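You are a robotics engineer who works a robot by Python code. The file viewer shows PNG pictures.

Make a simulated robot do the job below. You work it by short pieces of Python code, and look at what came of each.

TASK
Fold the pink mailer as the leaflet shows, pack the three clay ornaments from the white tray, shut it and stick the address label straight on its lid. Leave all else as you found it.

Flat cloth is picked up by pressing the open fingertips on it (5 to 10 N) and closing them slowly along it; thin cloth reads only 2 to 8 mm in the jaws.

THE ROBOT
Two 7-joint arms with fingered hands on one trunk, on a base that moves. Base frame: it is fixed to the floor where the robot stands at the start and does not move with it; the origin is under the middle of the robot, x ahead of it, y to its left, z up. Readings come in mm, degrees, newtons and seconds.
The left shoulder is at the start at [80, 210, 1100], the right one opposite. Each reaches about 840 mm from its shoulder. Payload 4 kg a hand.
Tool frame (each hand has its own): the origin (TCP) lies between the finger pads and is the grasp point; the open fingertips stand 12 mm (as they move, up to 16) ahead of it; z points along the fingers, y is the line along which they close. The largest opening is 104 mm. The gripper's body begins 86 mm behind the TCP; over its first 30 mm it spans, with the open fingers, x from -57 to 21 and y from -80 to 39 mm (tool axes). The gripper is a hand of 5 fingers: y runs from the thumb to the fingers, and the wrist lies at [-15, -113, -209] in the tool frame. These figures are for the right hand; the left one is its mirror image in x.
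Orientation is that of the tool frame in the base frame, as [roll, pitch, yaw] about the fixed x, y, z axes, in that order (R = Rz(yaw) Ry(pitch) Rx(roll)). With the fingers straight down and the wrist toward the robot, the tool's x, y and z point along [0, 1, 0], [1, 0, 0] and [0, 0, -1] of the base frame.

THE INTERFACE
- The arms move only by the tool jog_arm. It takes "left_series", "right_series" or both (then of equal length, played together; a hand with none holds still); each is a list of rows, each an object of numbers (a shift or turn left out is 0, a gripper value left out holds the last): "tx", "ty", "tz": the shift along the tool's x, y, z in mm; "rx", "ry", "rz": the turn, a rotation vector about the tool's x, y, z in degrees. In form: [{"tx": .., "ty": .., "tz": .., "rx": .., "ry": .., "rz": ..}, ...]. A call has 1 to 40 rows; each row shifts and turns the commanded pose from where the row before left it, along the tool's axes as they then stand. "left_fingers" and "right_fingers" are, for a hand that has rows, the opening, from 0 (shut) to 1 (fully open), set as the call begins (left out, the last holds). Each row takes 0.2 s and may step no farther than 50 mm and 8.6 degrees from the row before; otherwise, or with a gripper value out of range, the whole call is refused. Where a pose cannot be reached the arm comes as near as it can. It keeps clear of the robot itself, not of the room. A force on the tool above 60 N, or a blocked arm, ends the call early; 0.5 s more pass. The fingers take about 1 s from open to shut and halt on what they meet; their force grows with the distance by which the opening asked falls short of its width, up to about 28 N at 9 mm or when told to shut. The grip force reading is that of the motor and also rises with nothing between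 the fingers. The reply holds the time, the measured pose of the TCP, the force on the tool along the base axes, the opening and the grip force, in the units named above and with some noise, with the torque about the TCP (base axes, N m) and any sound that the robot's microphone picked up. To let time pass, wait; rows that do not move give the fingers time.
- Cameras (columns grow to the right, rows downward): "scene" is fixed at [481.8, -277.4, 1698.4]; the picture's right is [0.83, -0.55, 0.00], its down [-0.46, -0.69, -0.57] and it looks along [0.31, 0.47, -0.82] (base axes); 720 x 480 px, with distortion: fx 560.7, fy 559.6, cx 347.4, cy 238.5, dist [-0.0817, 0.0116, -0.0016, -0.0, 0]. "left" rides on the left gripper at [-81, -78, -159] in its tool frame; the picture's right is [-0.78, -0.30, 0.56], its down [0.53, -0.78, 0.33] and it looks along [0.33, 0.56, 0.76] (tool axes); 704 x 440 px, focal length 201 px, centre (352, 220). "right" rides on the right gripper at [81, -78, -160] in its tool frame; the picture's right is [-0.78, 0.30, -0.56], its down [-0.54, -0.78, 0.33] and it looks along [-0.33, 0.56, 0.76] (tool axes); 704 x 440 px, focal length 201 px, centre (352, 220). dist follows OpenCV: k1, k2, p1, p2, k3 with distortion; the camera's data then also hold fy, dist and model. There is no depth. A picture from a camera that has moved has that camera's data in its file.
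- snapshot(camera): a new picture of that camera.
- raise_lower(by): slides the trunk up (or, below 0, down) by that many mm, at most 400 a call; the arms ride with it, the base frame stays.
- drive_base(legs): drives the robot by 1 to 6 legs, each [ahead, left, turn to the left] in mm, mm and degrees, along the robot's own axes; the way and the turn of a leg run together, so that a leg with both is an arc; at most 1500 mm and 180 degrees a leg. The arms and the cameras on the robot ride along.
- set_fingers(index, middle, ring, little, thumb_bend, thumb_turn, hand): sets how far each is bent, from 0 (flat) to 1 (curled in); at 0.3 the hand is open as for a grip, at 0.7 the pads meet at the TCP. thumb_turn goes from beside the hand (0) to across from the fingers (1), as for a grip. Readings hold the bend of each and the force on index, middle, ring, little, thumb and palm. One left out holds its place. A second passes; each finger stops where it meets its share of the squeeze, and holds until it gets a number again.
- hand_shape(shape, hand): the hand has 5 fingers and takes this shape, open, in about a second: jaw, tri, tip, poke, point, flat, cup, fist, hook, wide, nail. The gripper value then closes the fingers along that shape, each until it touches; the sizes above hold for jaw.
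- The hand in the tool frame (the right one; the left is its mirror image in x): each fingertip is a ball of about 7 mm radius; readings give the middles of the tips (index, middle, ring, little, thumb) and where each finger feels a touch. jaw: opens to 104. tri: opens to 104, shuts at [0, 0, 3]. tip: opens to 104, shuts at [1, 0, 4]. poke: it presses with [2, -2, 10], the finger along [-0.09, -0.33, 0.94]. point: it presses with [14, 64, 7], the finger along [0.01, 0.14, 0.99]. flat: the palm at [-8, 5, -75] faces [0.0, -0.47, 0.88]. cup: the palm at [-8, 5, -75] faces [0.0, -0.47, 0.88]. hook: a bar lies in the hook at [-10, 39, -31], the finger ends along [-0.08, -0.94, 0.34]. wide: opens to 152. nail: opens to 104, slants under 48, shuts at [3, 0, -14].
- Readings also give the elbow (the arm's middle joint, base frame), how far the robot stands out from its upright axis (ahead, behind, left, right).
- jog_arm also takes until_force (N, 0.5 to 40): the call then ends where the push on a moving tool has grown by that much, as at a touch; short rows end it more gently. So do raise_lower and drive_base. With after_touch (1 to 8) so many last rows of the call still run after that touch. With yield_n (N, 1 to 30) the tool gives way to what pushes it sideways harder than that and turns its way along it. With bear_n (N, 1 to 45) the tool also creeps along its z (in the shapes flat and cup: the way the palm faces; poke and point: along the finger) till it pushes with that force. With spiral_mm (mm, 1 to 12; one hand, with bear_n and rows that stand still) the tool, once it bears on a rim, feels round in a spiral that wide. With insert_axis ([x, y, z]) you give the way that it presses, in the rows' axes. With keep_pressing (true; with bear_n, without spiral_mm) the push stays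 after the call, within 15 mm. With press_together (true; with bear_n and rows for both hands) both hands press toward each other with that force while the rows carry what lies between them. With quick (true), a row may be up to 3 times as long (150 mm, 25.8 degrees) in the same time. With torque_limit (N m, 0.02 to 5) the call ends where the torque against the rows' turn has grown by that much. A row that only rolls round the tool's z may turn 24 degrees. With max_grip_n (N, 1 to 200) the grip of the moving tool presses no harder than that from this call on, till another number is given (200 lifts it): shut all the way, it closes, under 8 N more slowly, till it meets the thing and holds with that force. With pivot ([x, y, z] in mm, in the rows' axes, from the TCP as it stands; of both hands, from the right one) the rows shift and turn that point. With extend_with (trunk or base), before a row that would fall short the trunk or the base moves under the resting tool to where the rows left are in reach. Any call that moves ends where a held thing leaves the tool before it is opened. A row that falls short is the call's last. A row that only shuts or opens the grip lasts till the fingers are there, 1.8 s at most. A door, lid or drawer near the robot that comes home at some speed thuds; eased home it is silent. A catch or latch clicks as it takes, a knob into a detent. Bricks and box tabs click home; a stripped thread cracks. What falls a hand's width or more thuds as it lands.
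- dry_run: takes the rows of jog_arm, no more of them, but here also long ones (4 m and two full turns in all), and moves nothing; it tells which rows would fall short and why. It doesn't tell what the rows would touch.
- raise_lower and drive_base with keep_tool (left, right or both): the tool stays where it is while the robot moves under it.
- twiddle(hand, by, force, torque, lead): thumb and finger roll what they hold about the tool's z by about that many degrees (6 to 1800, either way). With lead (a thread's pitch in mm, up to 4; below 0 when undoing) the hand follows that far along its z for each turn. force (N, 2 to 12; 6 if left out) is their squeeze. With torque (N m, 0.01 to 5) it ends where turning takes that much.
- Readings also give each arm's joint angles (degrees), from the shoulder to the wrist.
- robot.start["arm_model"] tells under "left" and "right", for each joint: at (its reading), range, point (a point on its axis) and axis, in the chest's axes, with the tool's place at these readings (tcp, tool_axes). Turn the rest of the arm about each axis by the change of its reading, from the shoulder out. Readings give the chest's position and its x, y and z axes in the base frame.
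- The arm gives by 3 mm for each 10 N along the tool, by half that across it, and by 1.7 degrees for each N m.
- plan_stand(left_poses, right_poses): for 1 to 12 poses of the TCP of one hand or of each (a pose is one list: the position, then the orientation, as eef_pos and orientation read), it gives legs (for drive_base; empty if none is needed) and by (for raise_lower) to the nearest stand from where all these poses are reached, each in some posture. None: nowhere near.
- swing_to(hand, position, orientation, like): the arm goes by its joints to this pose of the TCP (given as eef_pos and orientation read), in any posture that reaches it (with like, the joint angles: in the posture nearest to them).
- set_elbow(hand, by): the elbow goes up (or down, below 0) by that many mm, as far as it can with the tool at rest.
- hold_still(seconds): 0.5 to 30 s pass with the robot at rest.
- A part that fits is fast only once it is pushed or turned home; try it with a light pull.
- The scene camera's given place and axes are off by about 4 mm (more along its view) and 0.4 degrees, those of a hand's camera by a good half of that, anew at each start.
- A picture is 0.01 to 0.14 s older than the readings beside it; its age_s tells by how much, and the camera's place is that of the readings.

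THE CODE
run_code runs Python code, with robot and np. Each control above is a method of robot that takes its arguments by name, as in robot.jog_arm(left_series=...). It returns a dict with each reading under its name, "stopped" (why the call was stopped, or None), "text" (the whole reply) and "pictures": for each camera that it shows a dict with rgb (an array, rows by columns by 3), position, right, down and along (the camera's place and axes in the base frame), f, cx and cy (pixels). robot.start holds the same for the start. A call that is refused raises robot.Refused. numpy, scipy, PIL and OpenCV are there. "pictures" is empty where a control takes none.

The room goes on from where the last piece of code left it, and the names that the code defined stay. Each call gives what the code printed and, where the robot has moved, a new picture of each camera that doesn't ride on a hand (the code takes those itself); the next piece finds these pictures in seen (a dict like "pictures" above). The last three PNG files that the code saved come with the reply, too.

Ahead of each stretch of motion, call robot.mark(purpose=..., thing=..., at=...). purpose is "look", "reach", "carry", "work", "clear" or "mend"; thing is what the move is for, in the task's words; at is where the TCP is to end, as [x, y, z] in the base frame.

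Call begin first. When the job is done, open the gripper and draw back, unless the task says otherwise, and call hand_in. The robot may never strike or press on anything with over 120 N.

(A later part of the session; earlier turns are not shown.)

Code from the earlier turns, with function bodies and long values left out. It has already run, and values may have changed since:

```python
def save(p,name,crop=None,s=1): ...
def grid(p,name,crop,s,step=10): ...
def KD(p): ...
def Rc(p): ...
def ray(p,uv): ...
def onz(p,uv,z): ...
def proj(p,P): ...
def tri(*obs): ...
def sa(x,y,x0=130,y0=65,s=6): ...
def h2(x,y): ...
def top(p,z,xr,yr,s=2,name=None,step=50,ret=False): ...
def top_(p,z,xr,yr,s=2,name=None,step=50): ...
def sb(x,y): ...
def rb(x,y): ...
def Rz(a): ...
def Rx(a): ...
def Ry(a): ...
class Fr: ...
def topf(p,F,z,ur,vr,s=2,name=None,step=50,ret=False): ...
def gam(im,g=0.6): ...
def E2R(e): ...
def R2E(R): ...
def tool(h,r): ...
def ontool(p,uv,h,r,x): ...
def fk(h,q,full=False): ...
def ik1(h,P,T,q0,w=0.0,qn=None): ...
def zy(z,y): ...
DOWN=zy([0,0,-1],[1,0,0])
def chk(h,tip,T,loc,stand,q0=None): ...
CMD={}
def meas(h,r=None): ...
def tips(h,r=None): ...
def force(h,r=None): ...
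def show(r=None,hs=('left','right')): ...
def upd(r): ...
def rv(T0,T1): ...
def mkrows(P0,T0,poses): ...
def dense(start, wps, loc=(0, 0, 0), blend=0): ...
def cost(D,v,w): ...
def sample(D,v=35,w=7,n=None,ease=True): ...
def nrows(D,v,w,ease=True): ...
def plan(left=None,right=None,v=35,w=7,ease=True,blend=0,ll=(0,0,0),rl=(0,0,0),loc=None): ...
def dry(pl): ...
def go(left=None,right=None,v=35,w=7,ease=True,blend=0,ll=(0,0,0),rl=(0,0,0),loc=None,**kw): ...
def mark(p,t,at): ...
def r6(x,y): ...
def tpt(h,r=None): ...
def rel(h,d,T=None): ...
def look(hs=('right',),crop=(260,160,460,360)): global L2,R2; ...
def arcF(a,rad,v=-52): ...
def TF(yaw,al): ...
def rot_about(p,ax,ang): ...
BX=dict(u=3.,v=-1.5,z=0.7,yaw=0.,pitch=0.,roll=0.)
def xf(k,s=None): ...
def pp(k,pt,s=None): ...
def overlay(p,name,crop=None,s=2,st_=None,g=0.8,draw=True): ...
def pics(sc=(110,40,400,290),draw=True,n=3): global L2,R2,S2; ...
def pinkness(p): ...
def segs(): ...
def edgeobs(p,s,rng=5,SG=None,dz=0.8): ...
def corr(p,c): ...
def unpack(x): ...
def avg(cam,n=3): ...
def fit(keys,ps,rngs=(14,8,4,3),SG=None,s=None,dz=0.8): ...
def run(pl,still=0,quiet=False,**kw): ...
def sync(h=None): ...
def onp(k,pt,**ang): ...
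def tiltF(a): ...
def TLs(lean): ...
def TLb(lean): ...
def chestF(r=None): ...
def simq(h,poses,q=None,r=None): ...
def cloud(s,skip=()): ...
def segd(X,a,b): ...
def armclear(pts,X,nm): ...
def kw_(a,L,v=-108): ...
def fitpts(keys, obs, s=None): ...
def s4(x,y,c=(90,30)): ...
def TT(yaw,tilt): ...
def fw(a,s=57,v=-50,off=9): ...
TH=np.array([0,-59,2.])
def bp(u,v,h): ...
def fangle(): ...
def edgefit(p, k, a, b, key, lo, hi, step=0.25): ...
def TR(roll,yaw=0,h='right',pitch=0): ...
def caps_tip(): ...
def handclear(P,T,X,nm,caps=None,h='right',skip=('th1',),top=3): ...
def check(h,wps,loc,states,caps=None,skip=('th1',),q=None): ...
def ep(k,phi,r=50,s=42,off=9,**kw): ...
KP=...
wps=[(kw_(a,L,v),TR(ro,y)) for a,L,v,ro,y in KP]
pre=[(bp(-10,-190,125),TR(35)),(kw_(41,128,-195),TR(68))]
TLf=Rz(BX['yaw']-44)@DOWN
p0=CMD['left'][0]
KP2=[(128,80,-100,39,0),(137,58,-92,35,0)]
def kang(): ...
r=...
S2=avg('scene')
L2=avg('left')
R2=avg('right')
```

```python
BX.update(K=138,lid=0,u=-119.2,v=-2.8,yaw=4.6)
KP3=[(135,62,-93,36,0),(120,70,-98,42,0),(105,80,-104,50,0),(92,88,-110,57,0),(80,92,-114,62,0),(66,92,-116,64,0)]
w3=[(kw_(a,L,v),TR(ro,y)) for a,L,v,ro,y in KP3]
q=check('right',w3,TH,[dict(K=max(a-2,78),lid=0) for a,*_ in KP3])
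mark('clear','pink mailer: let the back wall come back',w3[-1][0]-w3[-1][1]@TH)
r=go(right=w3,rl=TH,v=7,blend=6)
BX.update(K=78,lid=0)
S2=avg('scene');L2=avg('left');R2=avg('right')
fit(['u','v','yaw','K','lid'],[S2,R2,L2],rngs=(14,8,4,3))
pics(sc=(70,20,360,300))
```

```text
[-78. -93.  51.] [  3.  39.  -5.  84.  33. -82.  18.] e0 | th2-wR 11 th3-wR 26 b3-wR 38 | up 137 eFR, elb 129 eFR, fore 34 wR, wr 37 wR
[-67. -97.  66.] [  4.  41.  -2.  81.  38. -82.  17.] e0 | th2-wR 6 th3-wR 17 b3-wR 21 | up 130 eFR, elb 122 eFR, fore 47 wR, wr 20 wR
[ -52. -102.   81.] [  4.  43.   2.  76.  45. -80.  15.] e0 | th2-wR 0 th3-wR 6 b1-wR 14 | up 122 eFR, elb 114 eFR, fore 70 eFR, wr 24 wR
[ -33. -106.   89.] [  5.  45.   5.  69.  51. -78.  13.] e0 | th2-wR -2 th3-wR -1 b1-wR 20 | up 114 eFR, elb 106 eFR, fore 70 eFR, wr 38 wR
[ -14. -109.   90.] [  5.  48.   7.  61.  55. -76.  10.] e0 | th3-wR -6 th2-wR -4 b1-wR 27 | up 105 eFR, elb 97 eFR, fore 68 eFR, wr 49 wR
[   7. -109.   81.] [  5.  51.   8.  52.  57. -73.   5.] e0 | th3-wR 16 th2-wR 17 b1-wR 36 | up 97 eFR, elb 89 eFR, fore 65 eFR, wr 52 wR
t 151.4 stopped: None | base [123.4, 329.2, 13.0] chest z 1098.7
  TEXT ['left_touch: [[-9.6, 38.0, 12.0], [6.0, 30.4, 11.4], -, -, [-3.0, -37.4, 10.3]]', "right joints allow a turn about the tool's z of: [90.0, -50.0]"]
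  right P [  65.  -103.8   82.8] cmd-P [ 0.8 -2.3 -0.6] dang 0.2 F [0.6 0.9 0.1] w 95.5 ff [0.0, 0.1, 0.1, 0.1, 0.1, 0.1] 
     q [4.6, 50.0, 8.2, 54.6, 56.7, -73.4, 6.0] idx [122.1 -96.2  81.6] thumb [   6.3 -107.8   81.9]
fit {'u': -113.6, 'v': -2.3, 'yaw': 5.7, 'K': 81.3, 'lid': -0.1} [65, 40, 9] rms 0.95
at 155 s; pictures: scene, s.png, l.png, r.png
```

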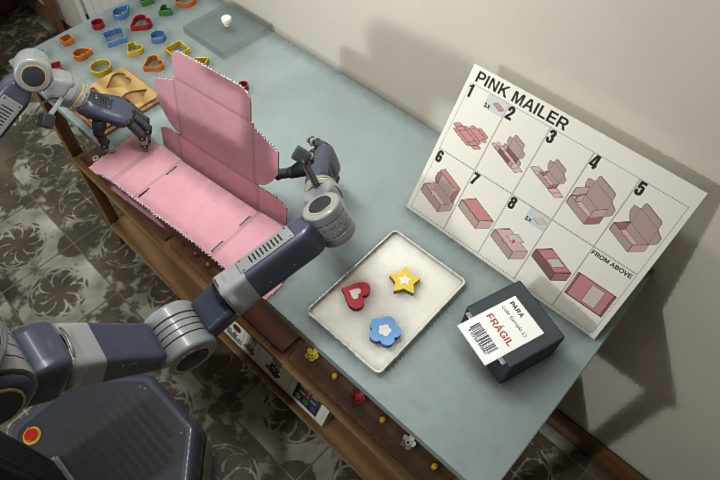

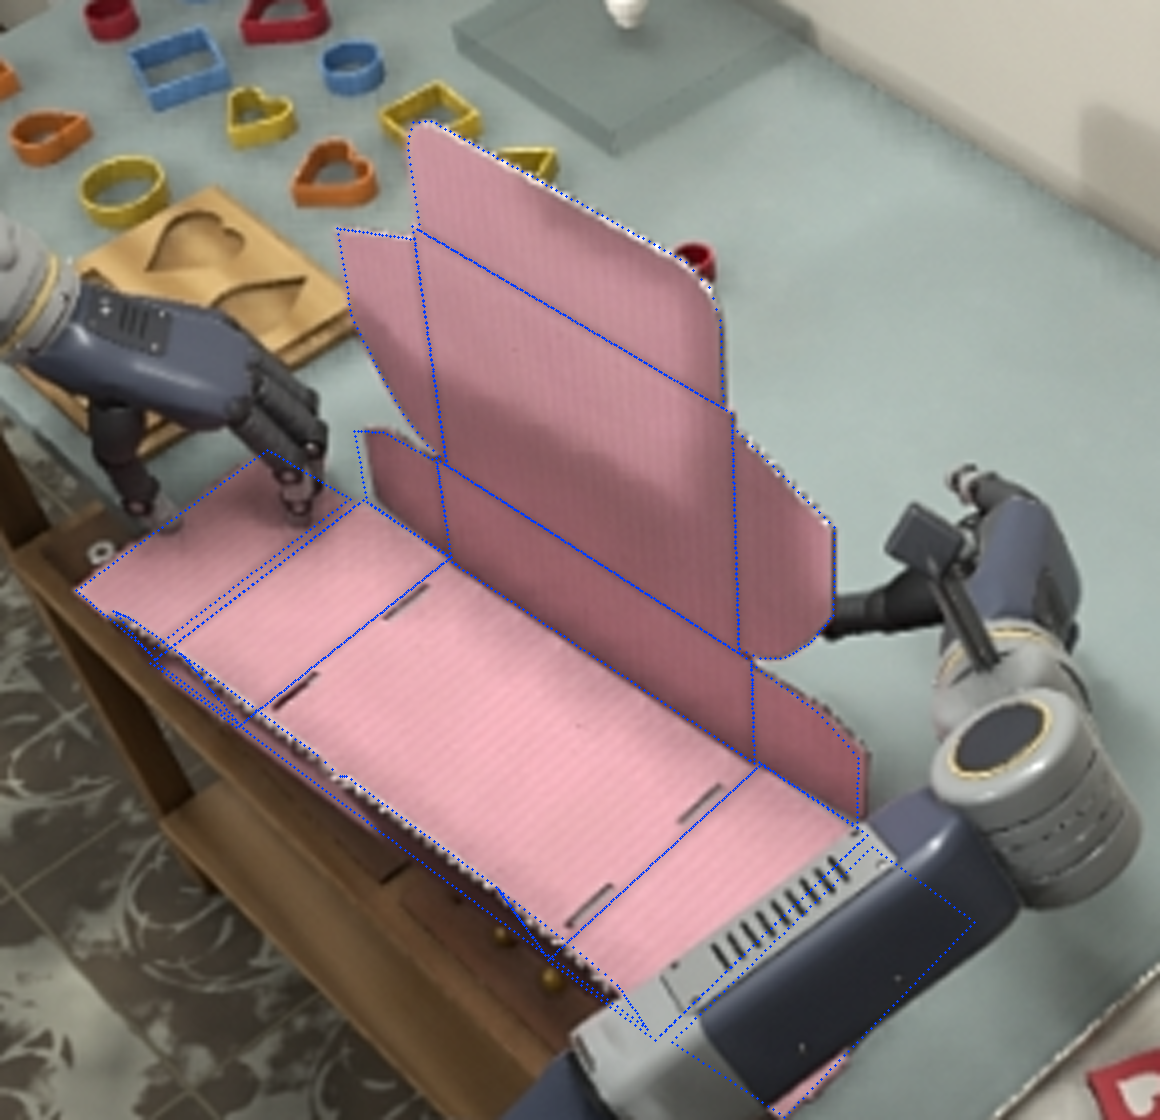

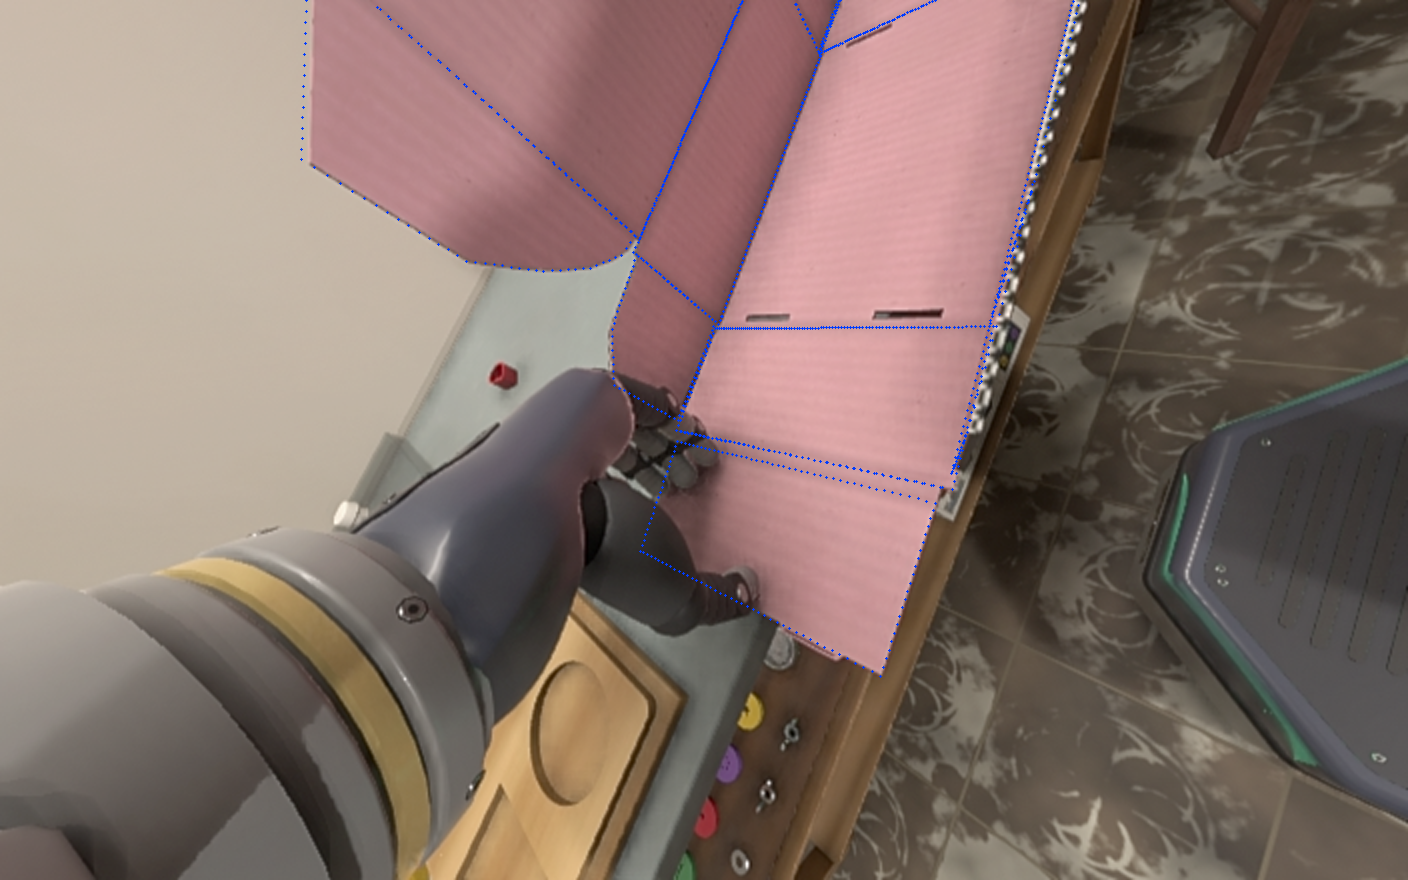

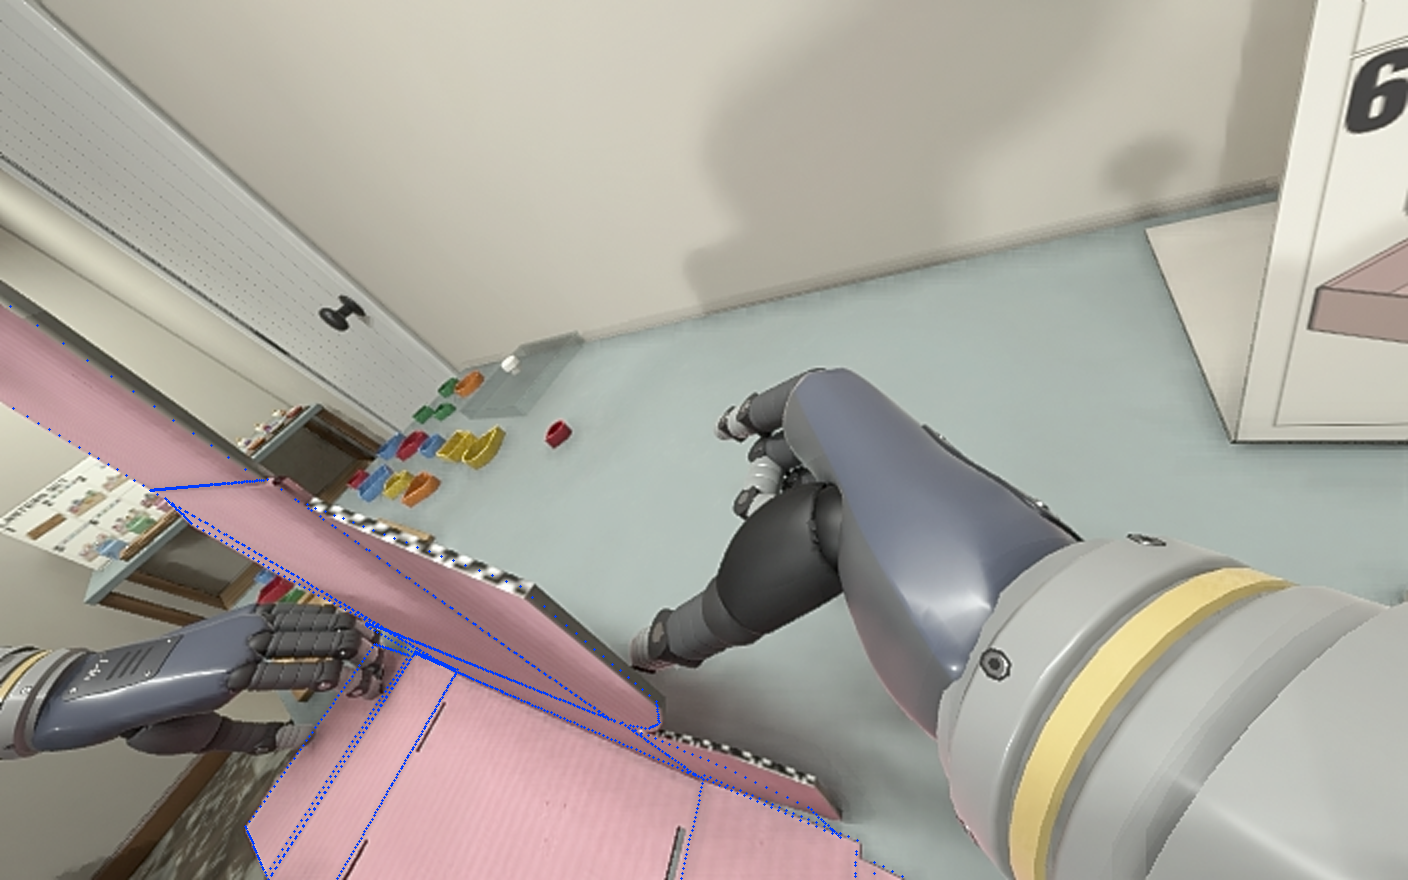

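```python
fitpts(['eKR'],[(R2,h2(838,818),'eKR',(74.5,-177.5)),(R2,h2(815,780),'eKR',(122,-177.5)),(S2,sa(870,755,70,20,4),'eKR',(122,-177.5))])
def bl(p): return (Rz(-BX['yaw'])@(np.array(p)-[BX['u'],BX['v'],0]).T).T if np.ndim(p)==1 else np.array([bl(x) for x in p])
p_e=ep('eKR',BX['eKR']-8,r=50,s=42)
p_push=ep('eKR',BX['eKR'],r=50,s=42)+[-19,0,0]
print(p_e,p_push)
TL2=Ry(-4)@Rz(1.5-75)@DOWN
mark('reach','pink mailer: back right ear',p_push-TR(55)@TH)
p0=CMD['left'][0]
r=go(left=[(p0+[0,0,24],None),(bp(8,150,36),Ry(-2)@Rz(-58)@DOWN),(bp(0,55,26),TL2)],right=[(p_e+[10,0,25],TR(60)),(p_e,TR(55))],rl=TH,v=30,blend=12,quiet=True)
r=go(right=[(p_push,TR(55,-3))],rl=TH,v=8,quiet=True)
S2=avg('scene');L2=avg('left');R2=avg('right')
BX.update(u=BX['u']-6,yaw=BX['yaw']-4)
fit(['u','v','yaw','K'],[S2,R2,L2],rngs=(14,8,4,3))
pics(sc=(70,20,360,320)); show(r); print(bl(tips('left')))
```

```text
fitpts {'eKR': -5.6} res [ 1.9 -1.3 -1.9  1.1 -0.7 -1.1]
[  -0.3 -148.2   39.3] [ -25.6 -151.2   40.3]
!! stopped: stopped in row 4 (left hand): the held thing left the tool; the commanded pose is now the measured one
fit {'u': -123.4, 'v': -1.4, 'yaw': 1.5, 'K': 80.8} [68, 52, 9] rms 0.83
t 159.5 stopped: None | base [123.4, 329.2, 13.0] chest z 1098.9
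  TEXT ["right joints allow a turn about the tool's z of: [110.0, -60.0]"]
  left P [-117.9  206.7   25. ] cmd-P [-0.1  0.1  0.4] dang 0.1 F [ 0.1 -1.  -1.2] w 51.8 ff [0.1, 0.1, 0.0, 0.0, 0.0, 0.0] 
     q [56.0, 46.2, -53.9, 99.7, 60.5, -88.7, -24.4] idx [-97.7 179.3  20.7] thumb [-142.7  230.3   21.5]
  right P [  32.  -150.    41.2] cmd-P [ 1.5 -0.   0.3] dang 0.2 F [0.8 0.4 0.4] w 95.5 ff [0.0, 0.0, 0.0, 0.1, 0.2, 0.1] 
     q [9.3, 42.3, 6.4, 65.2, 51.4, -77.3, 4.4] idx [  89.3 -144.7   39.3] thumb [ -26.9 -152.    40.4]
[[ 30.5 179.9  20.7]
 [ 41.6 192.6  20.9]
 [ 54.  202.5  24.9]
 [ 66.3 212.9  36.8]
 [-13.1 232.1  21.5]]
at 163 s; pictures: scene, s.png, l.png, r.png
```

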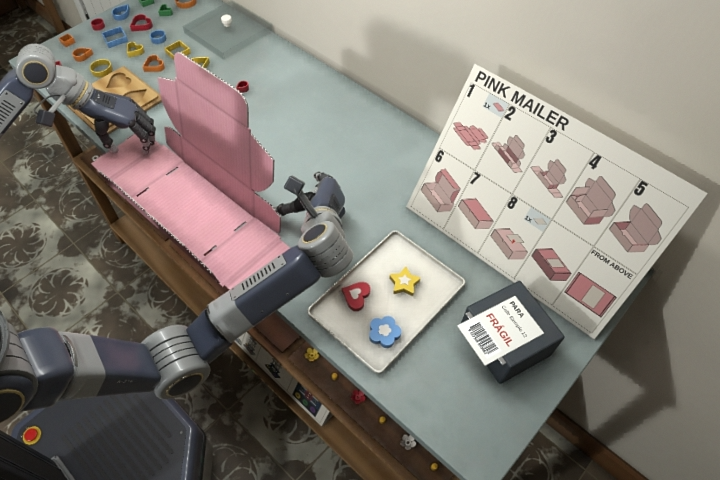

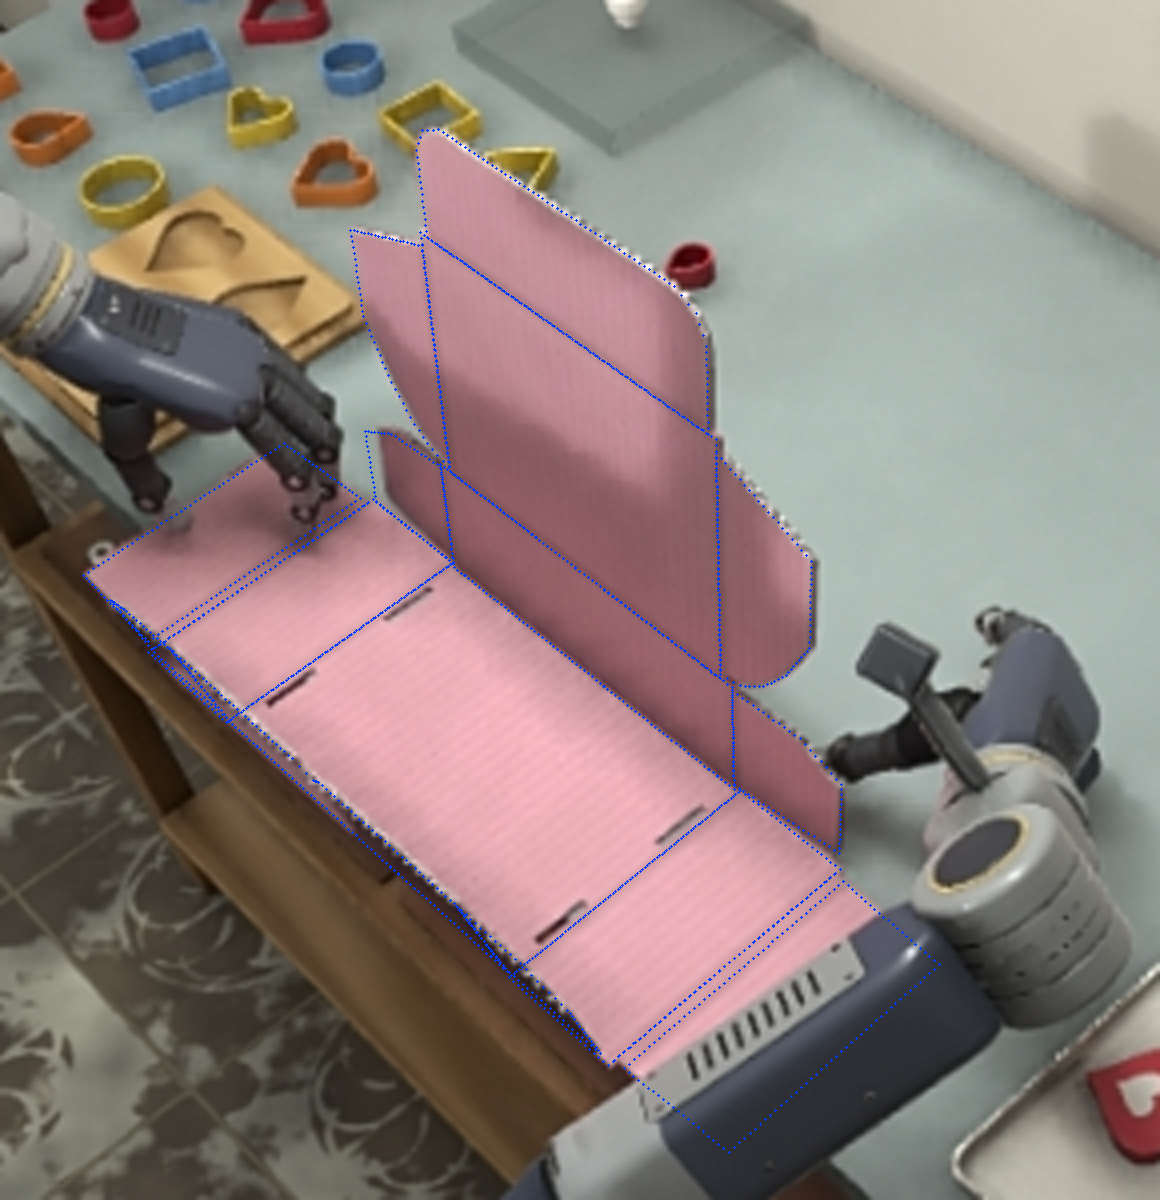

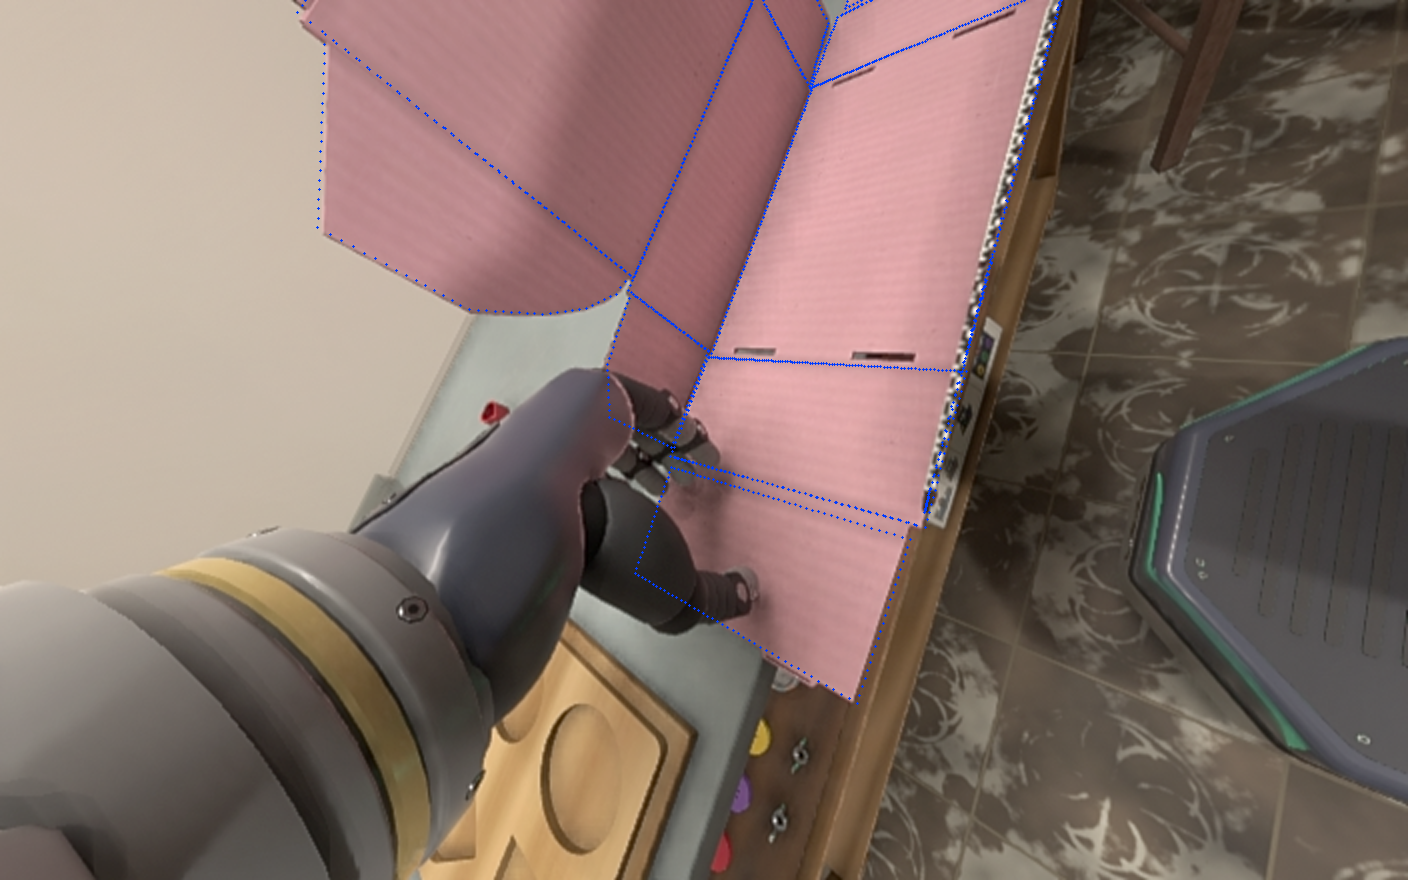

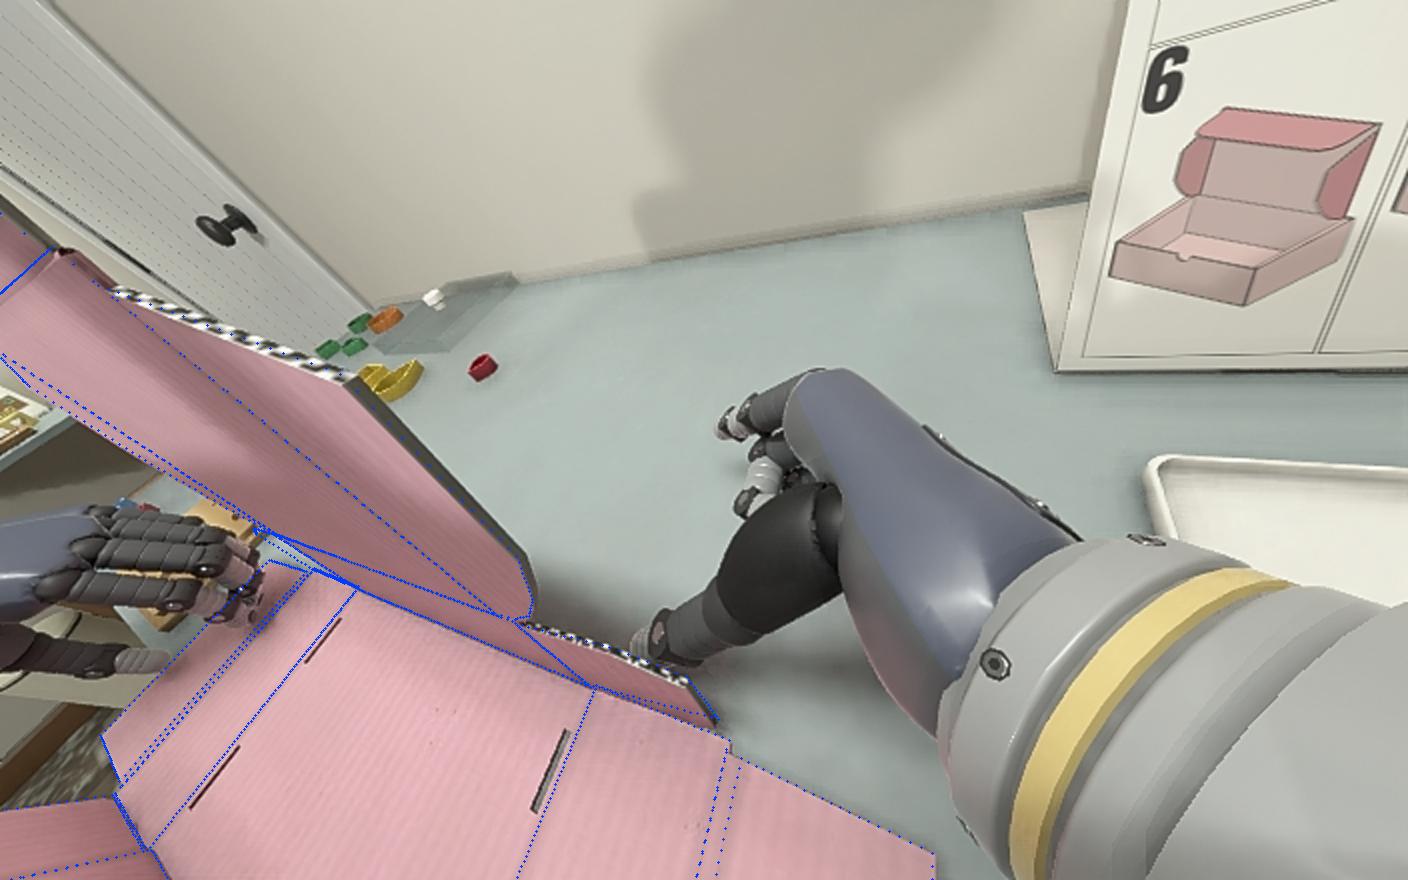

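```python
TL2=Ry(-4)@Rz(BX['yaw']-75)@DOWN
mark('reach','pink mailer: floor, to hold it down',bp(7,55,3))
r=go(left=[(bp(8,130,32),Ry(-2)@Rz(-62)@DOWN),(bp(7,55,24),TL2),(bp(7,55,3),TL2)],v=28,blend=12,quiet=True)
print(force('left'),r['left_finger forces'],bl(tips('left')))
EP=[(15,55,-5,88),(45,52,-15,92),(75,48,-25,92),(95,45,-32,88)]
w4=[(ep('eKR',f,r=52,s=38,K=k),TR(ro,y)) for f,ro,y,k in EP]
mark('work','pink mailer: fold the back right ear in',w4[-1][0]-w4[-1][1]@TH)
r=go(right=w4,rl=TH,v=12,blend=6)
BX.update(eKR=92,K=86)
S2=avg('scene');L2=avg('left');R2=avg('right')
fit(['u','v','yaw','K'],[S2,R2,L2],rngs=(14,8,4,3))
pics(sc=(70,20,360,320))
```

```text
[-2.3  0.8 27.2] [7.8, 0.0, 0.0, 0.0, 19.6, 0.1] [[10.1 19.9  9.2]
 [24.7 24.7 10.4]
 [40.1 27.  15.6]
 [55.  29.6 28.6]
 [-2.2 88.2  9.9]]
t 168.8 stopped: None | base [123.4, 329.2, 13.0] chest z 1098.1
  TEXT ['left_touch: [[-10.3, 35.2, 11.5], -, -, -, [-3.5, -38.7, 11.4]]', 'right_touch: [-, -, -, -, [4.2, -61.6, 9.0]]', "right joints allow a turn about the tool's z of: [190.0, -220.0]"]
  right P [ -49.6 -147.2   41.4] cmd-P [-0.3  0.8  0.7] dang 0.3 F [-0.1 -0.5  1.1] w 91.8 ff [0.1, 0.1, 0.0, 0.0, 0.8, 0.0] 
     q [-2.7, 17.6, 2.1, 108.6, 10.3, -71.5, 48.4] idx [   1.2 -174.1   39.1] thumb [ -96.2 -117.4   40.8]
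fit {'u': -120.4, 'v': -3.1, 'yaw': 0.5, 'K': 88.9} [42, 4, 21] rms 0.57
at 172 s; pictures: scene, s.png, l.png, r.png
```

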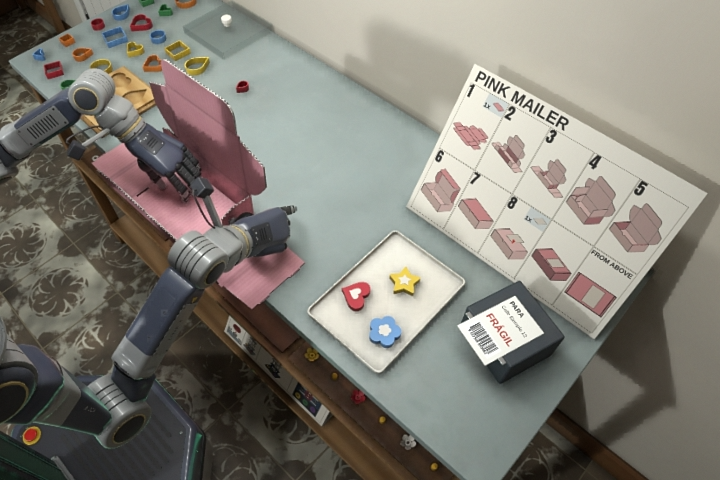

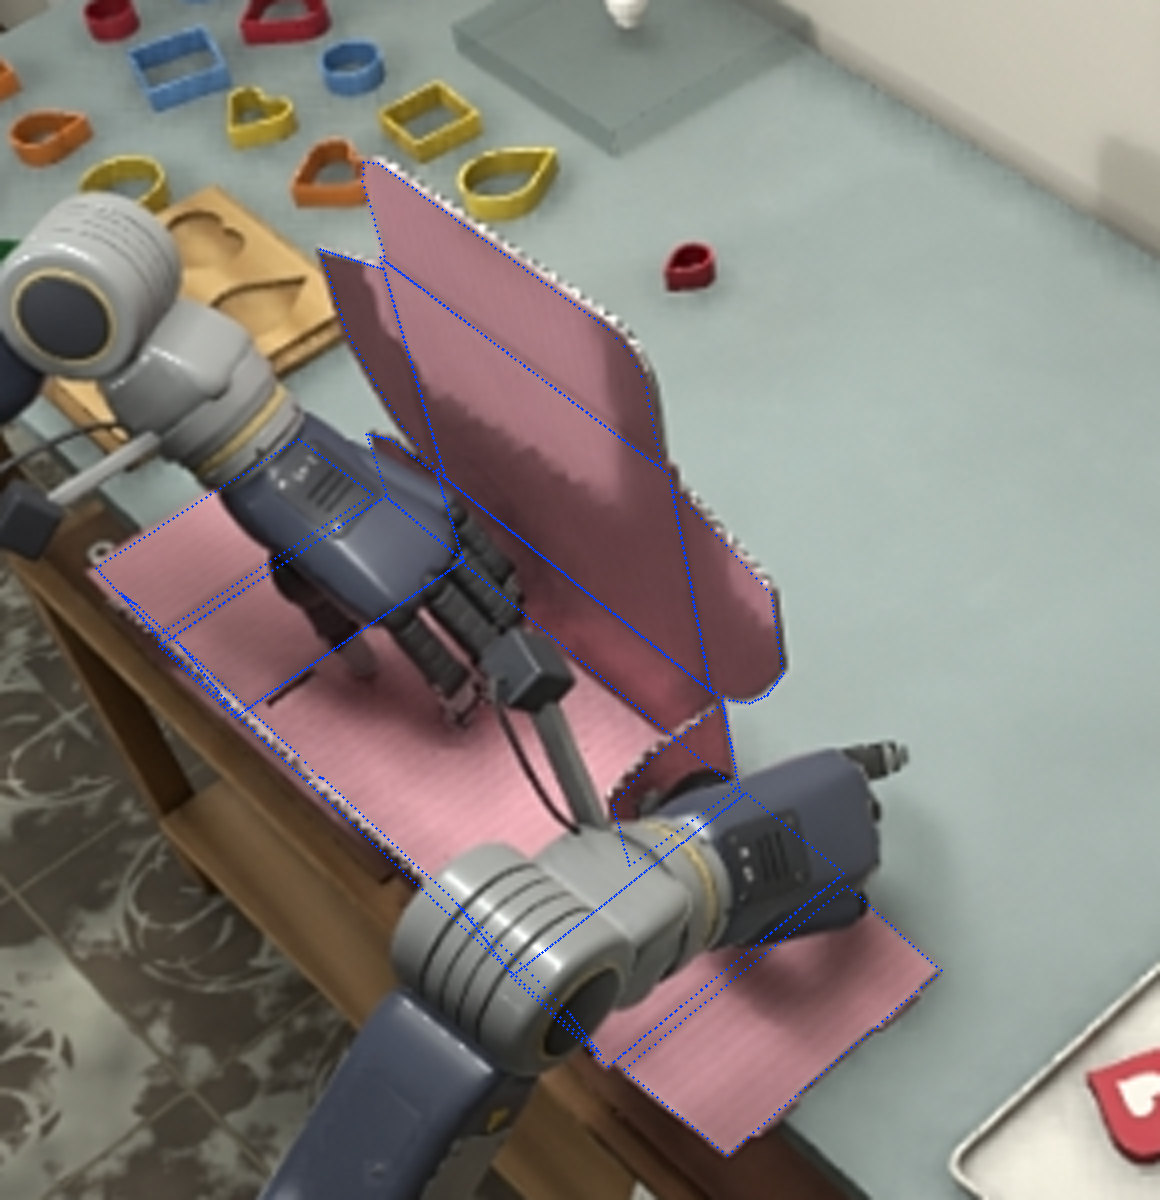

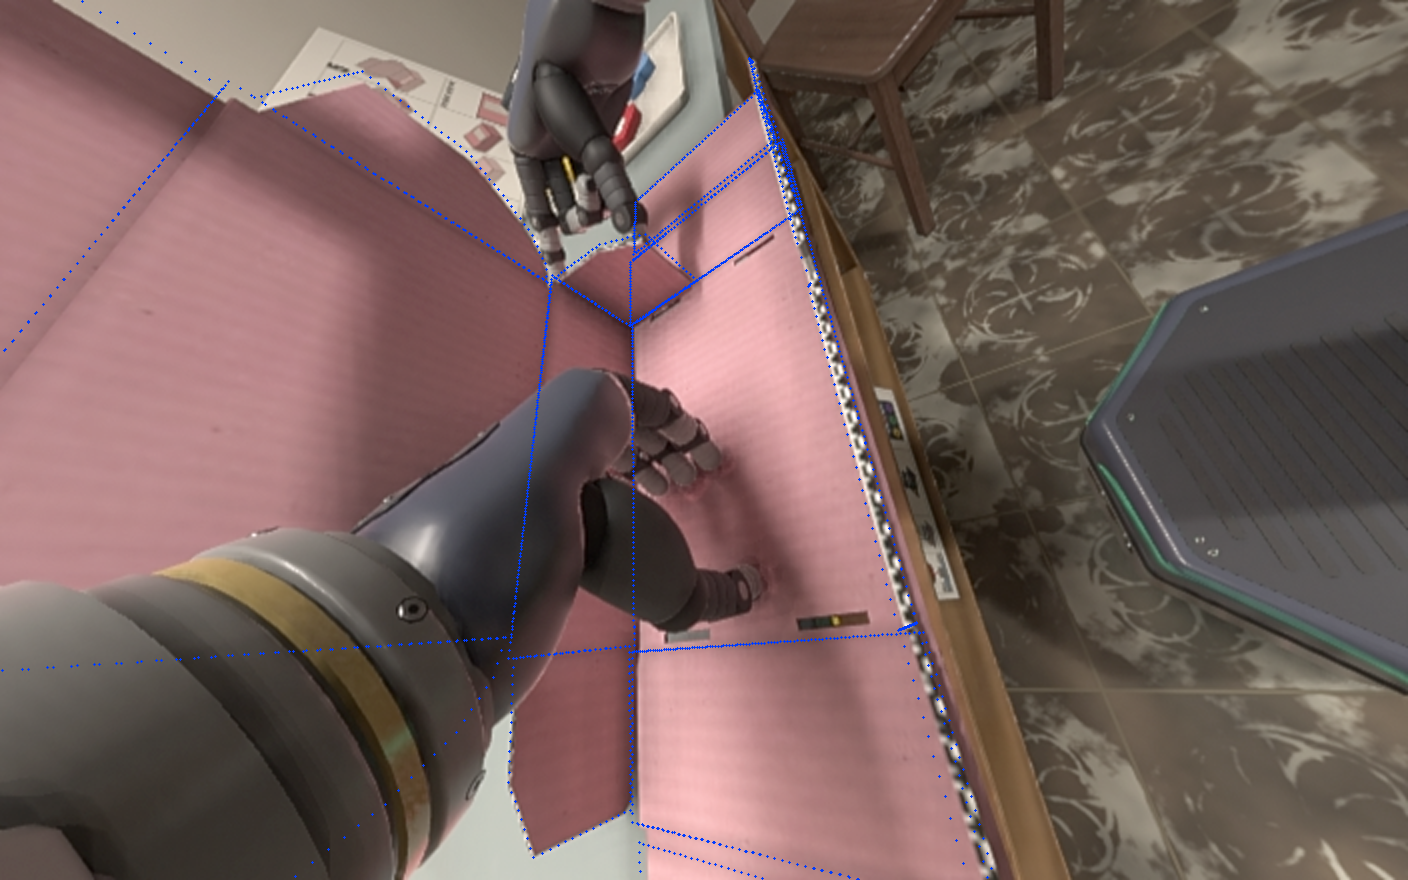

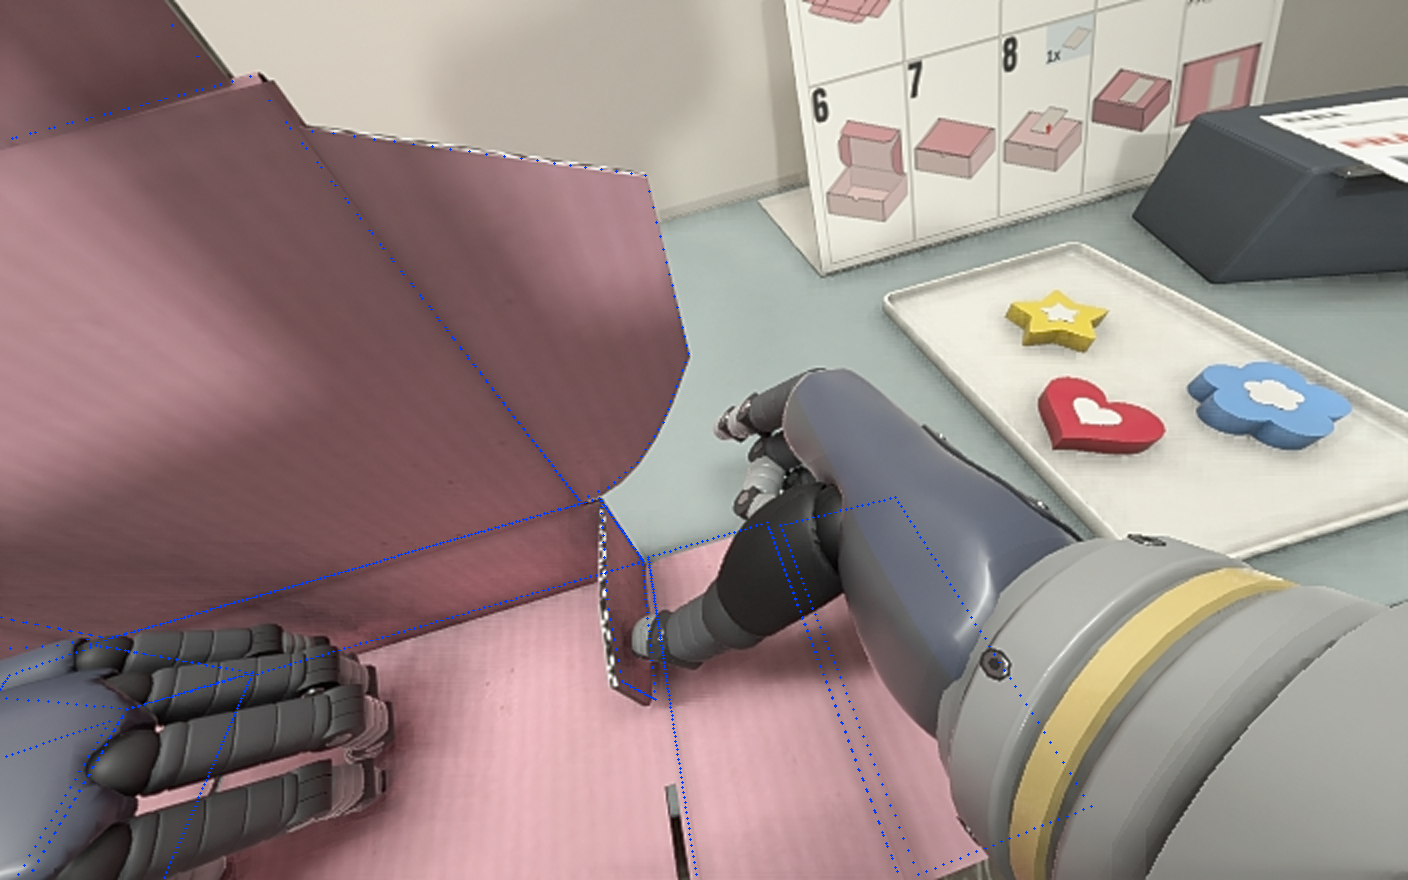

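```python
ORN=[R2]
BX.update(u=-122,v=-2.3,yaw=0.8)
EP=[(115,42,-38,86),(132,40,-42,83),(146,40,-44,80)]
w4=[(ep('eKR',f,r=50,s=38,K=k),TR(ro,y)) for f,ro,y,k in EP]
q=check('right',w4,TH,[dict(K=k,eKR=f) for f,ro,y,k in EP])
r=go(right=w4,rl=TH,v=10,blend=6,still=1)
BX.update(eKR=138,K=78)
S2=avg('scene');L2=avg('left');R2=avg('right')
fit(['K'],[S2,R2],rngs=(14,8,4,3))
pics(sc=(70,20,360,320))
```

```text
[-95. -99.  42.] [ -8.  20.  -1. 108.  -4. -75.  60.] e0 | th2-eKR 15 kn-wR 25 b1-wR 28 | up 212 oR, elb 204 oR, fore 75 eFR, wr 44 eFR
[-88. -85.  44.] [-11.  22.  -3. 106. -11. -78.  67.] e0 | kn-wR 15 th2-eKR 16 ix2-wR 17 | up 198 oR, elb 190 oR, fore 70 eFR, wr 46 eFR
[-78. -75.  44.] [-13.  24.  -3. 104. -14. -78.  70.] e0 | kn-wR 9 ix2-wR 9 th2-eKR 16 | up 190 eFR, elb 182 eFR, fore 65 eFR, wr 49 eFR
t 176.6 stopped: None | base [123.4, 329.2, 13.0] chest z 1097.5
  TEXT ['left_touch: [[-9.6, 34.6, 11.9], -, -, -, [-3.2, -37.4, 11.7]]', 'right_touch: [-, -, -, -, [5.7, -60.0, 9.0]]', "right joints allow a turn about the tool's z of: [170.0, -250.0]"]
  right P [ -37.  -119.4   44.5] cmd-P [1.3 2.8 1.5] dang 0.2 F [-0.2  0.3  0.3] w 91.0 ff [0.1, 0.0, 0.1, 0.0, 0.6, 0.0] 
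     q [-12.9, 23.2, -3.0, 105.2, -14.0, -78.1, 69.9] idx [   6.4 -157.2   42.1] thumb [-75.6 -80.   45.9]
fit {'K': 73.4} [77, 7] rms 0.50
at 179 s; pictures: scene, s.png, l.png, r.png
```

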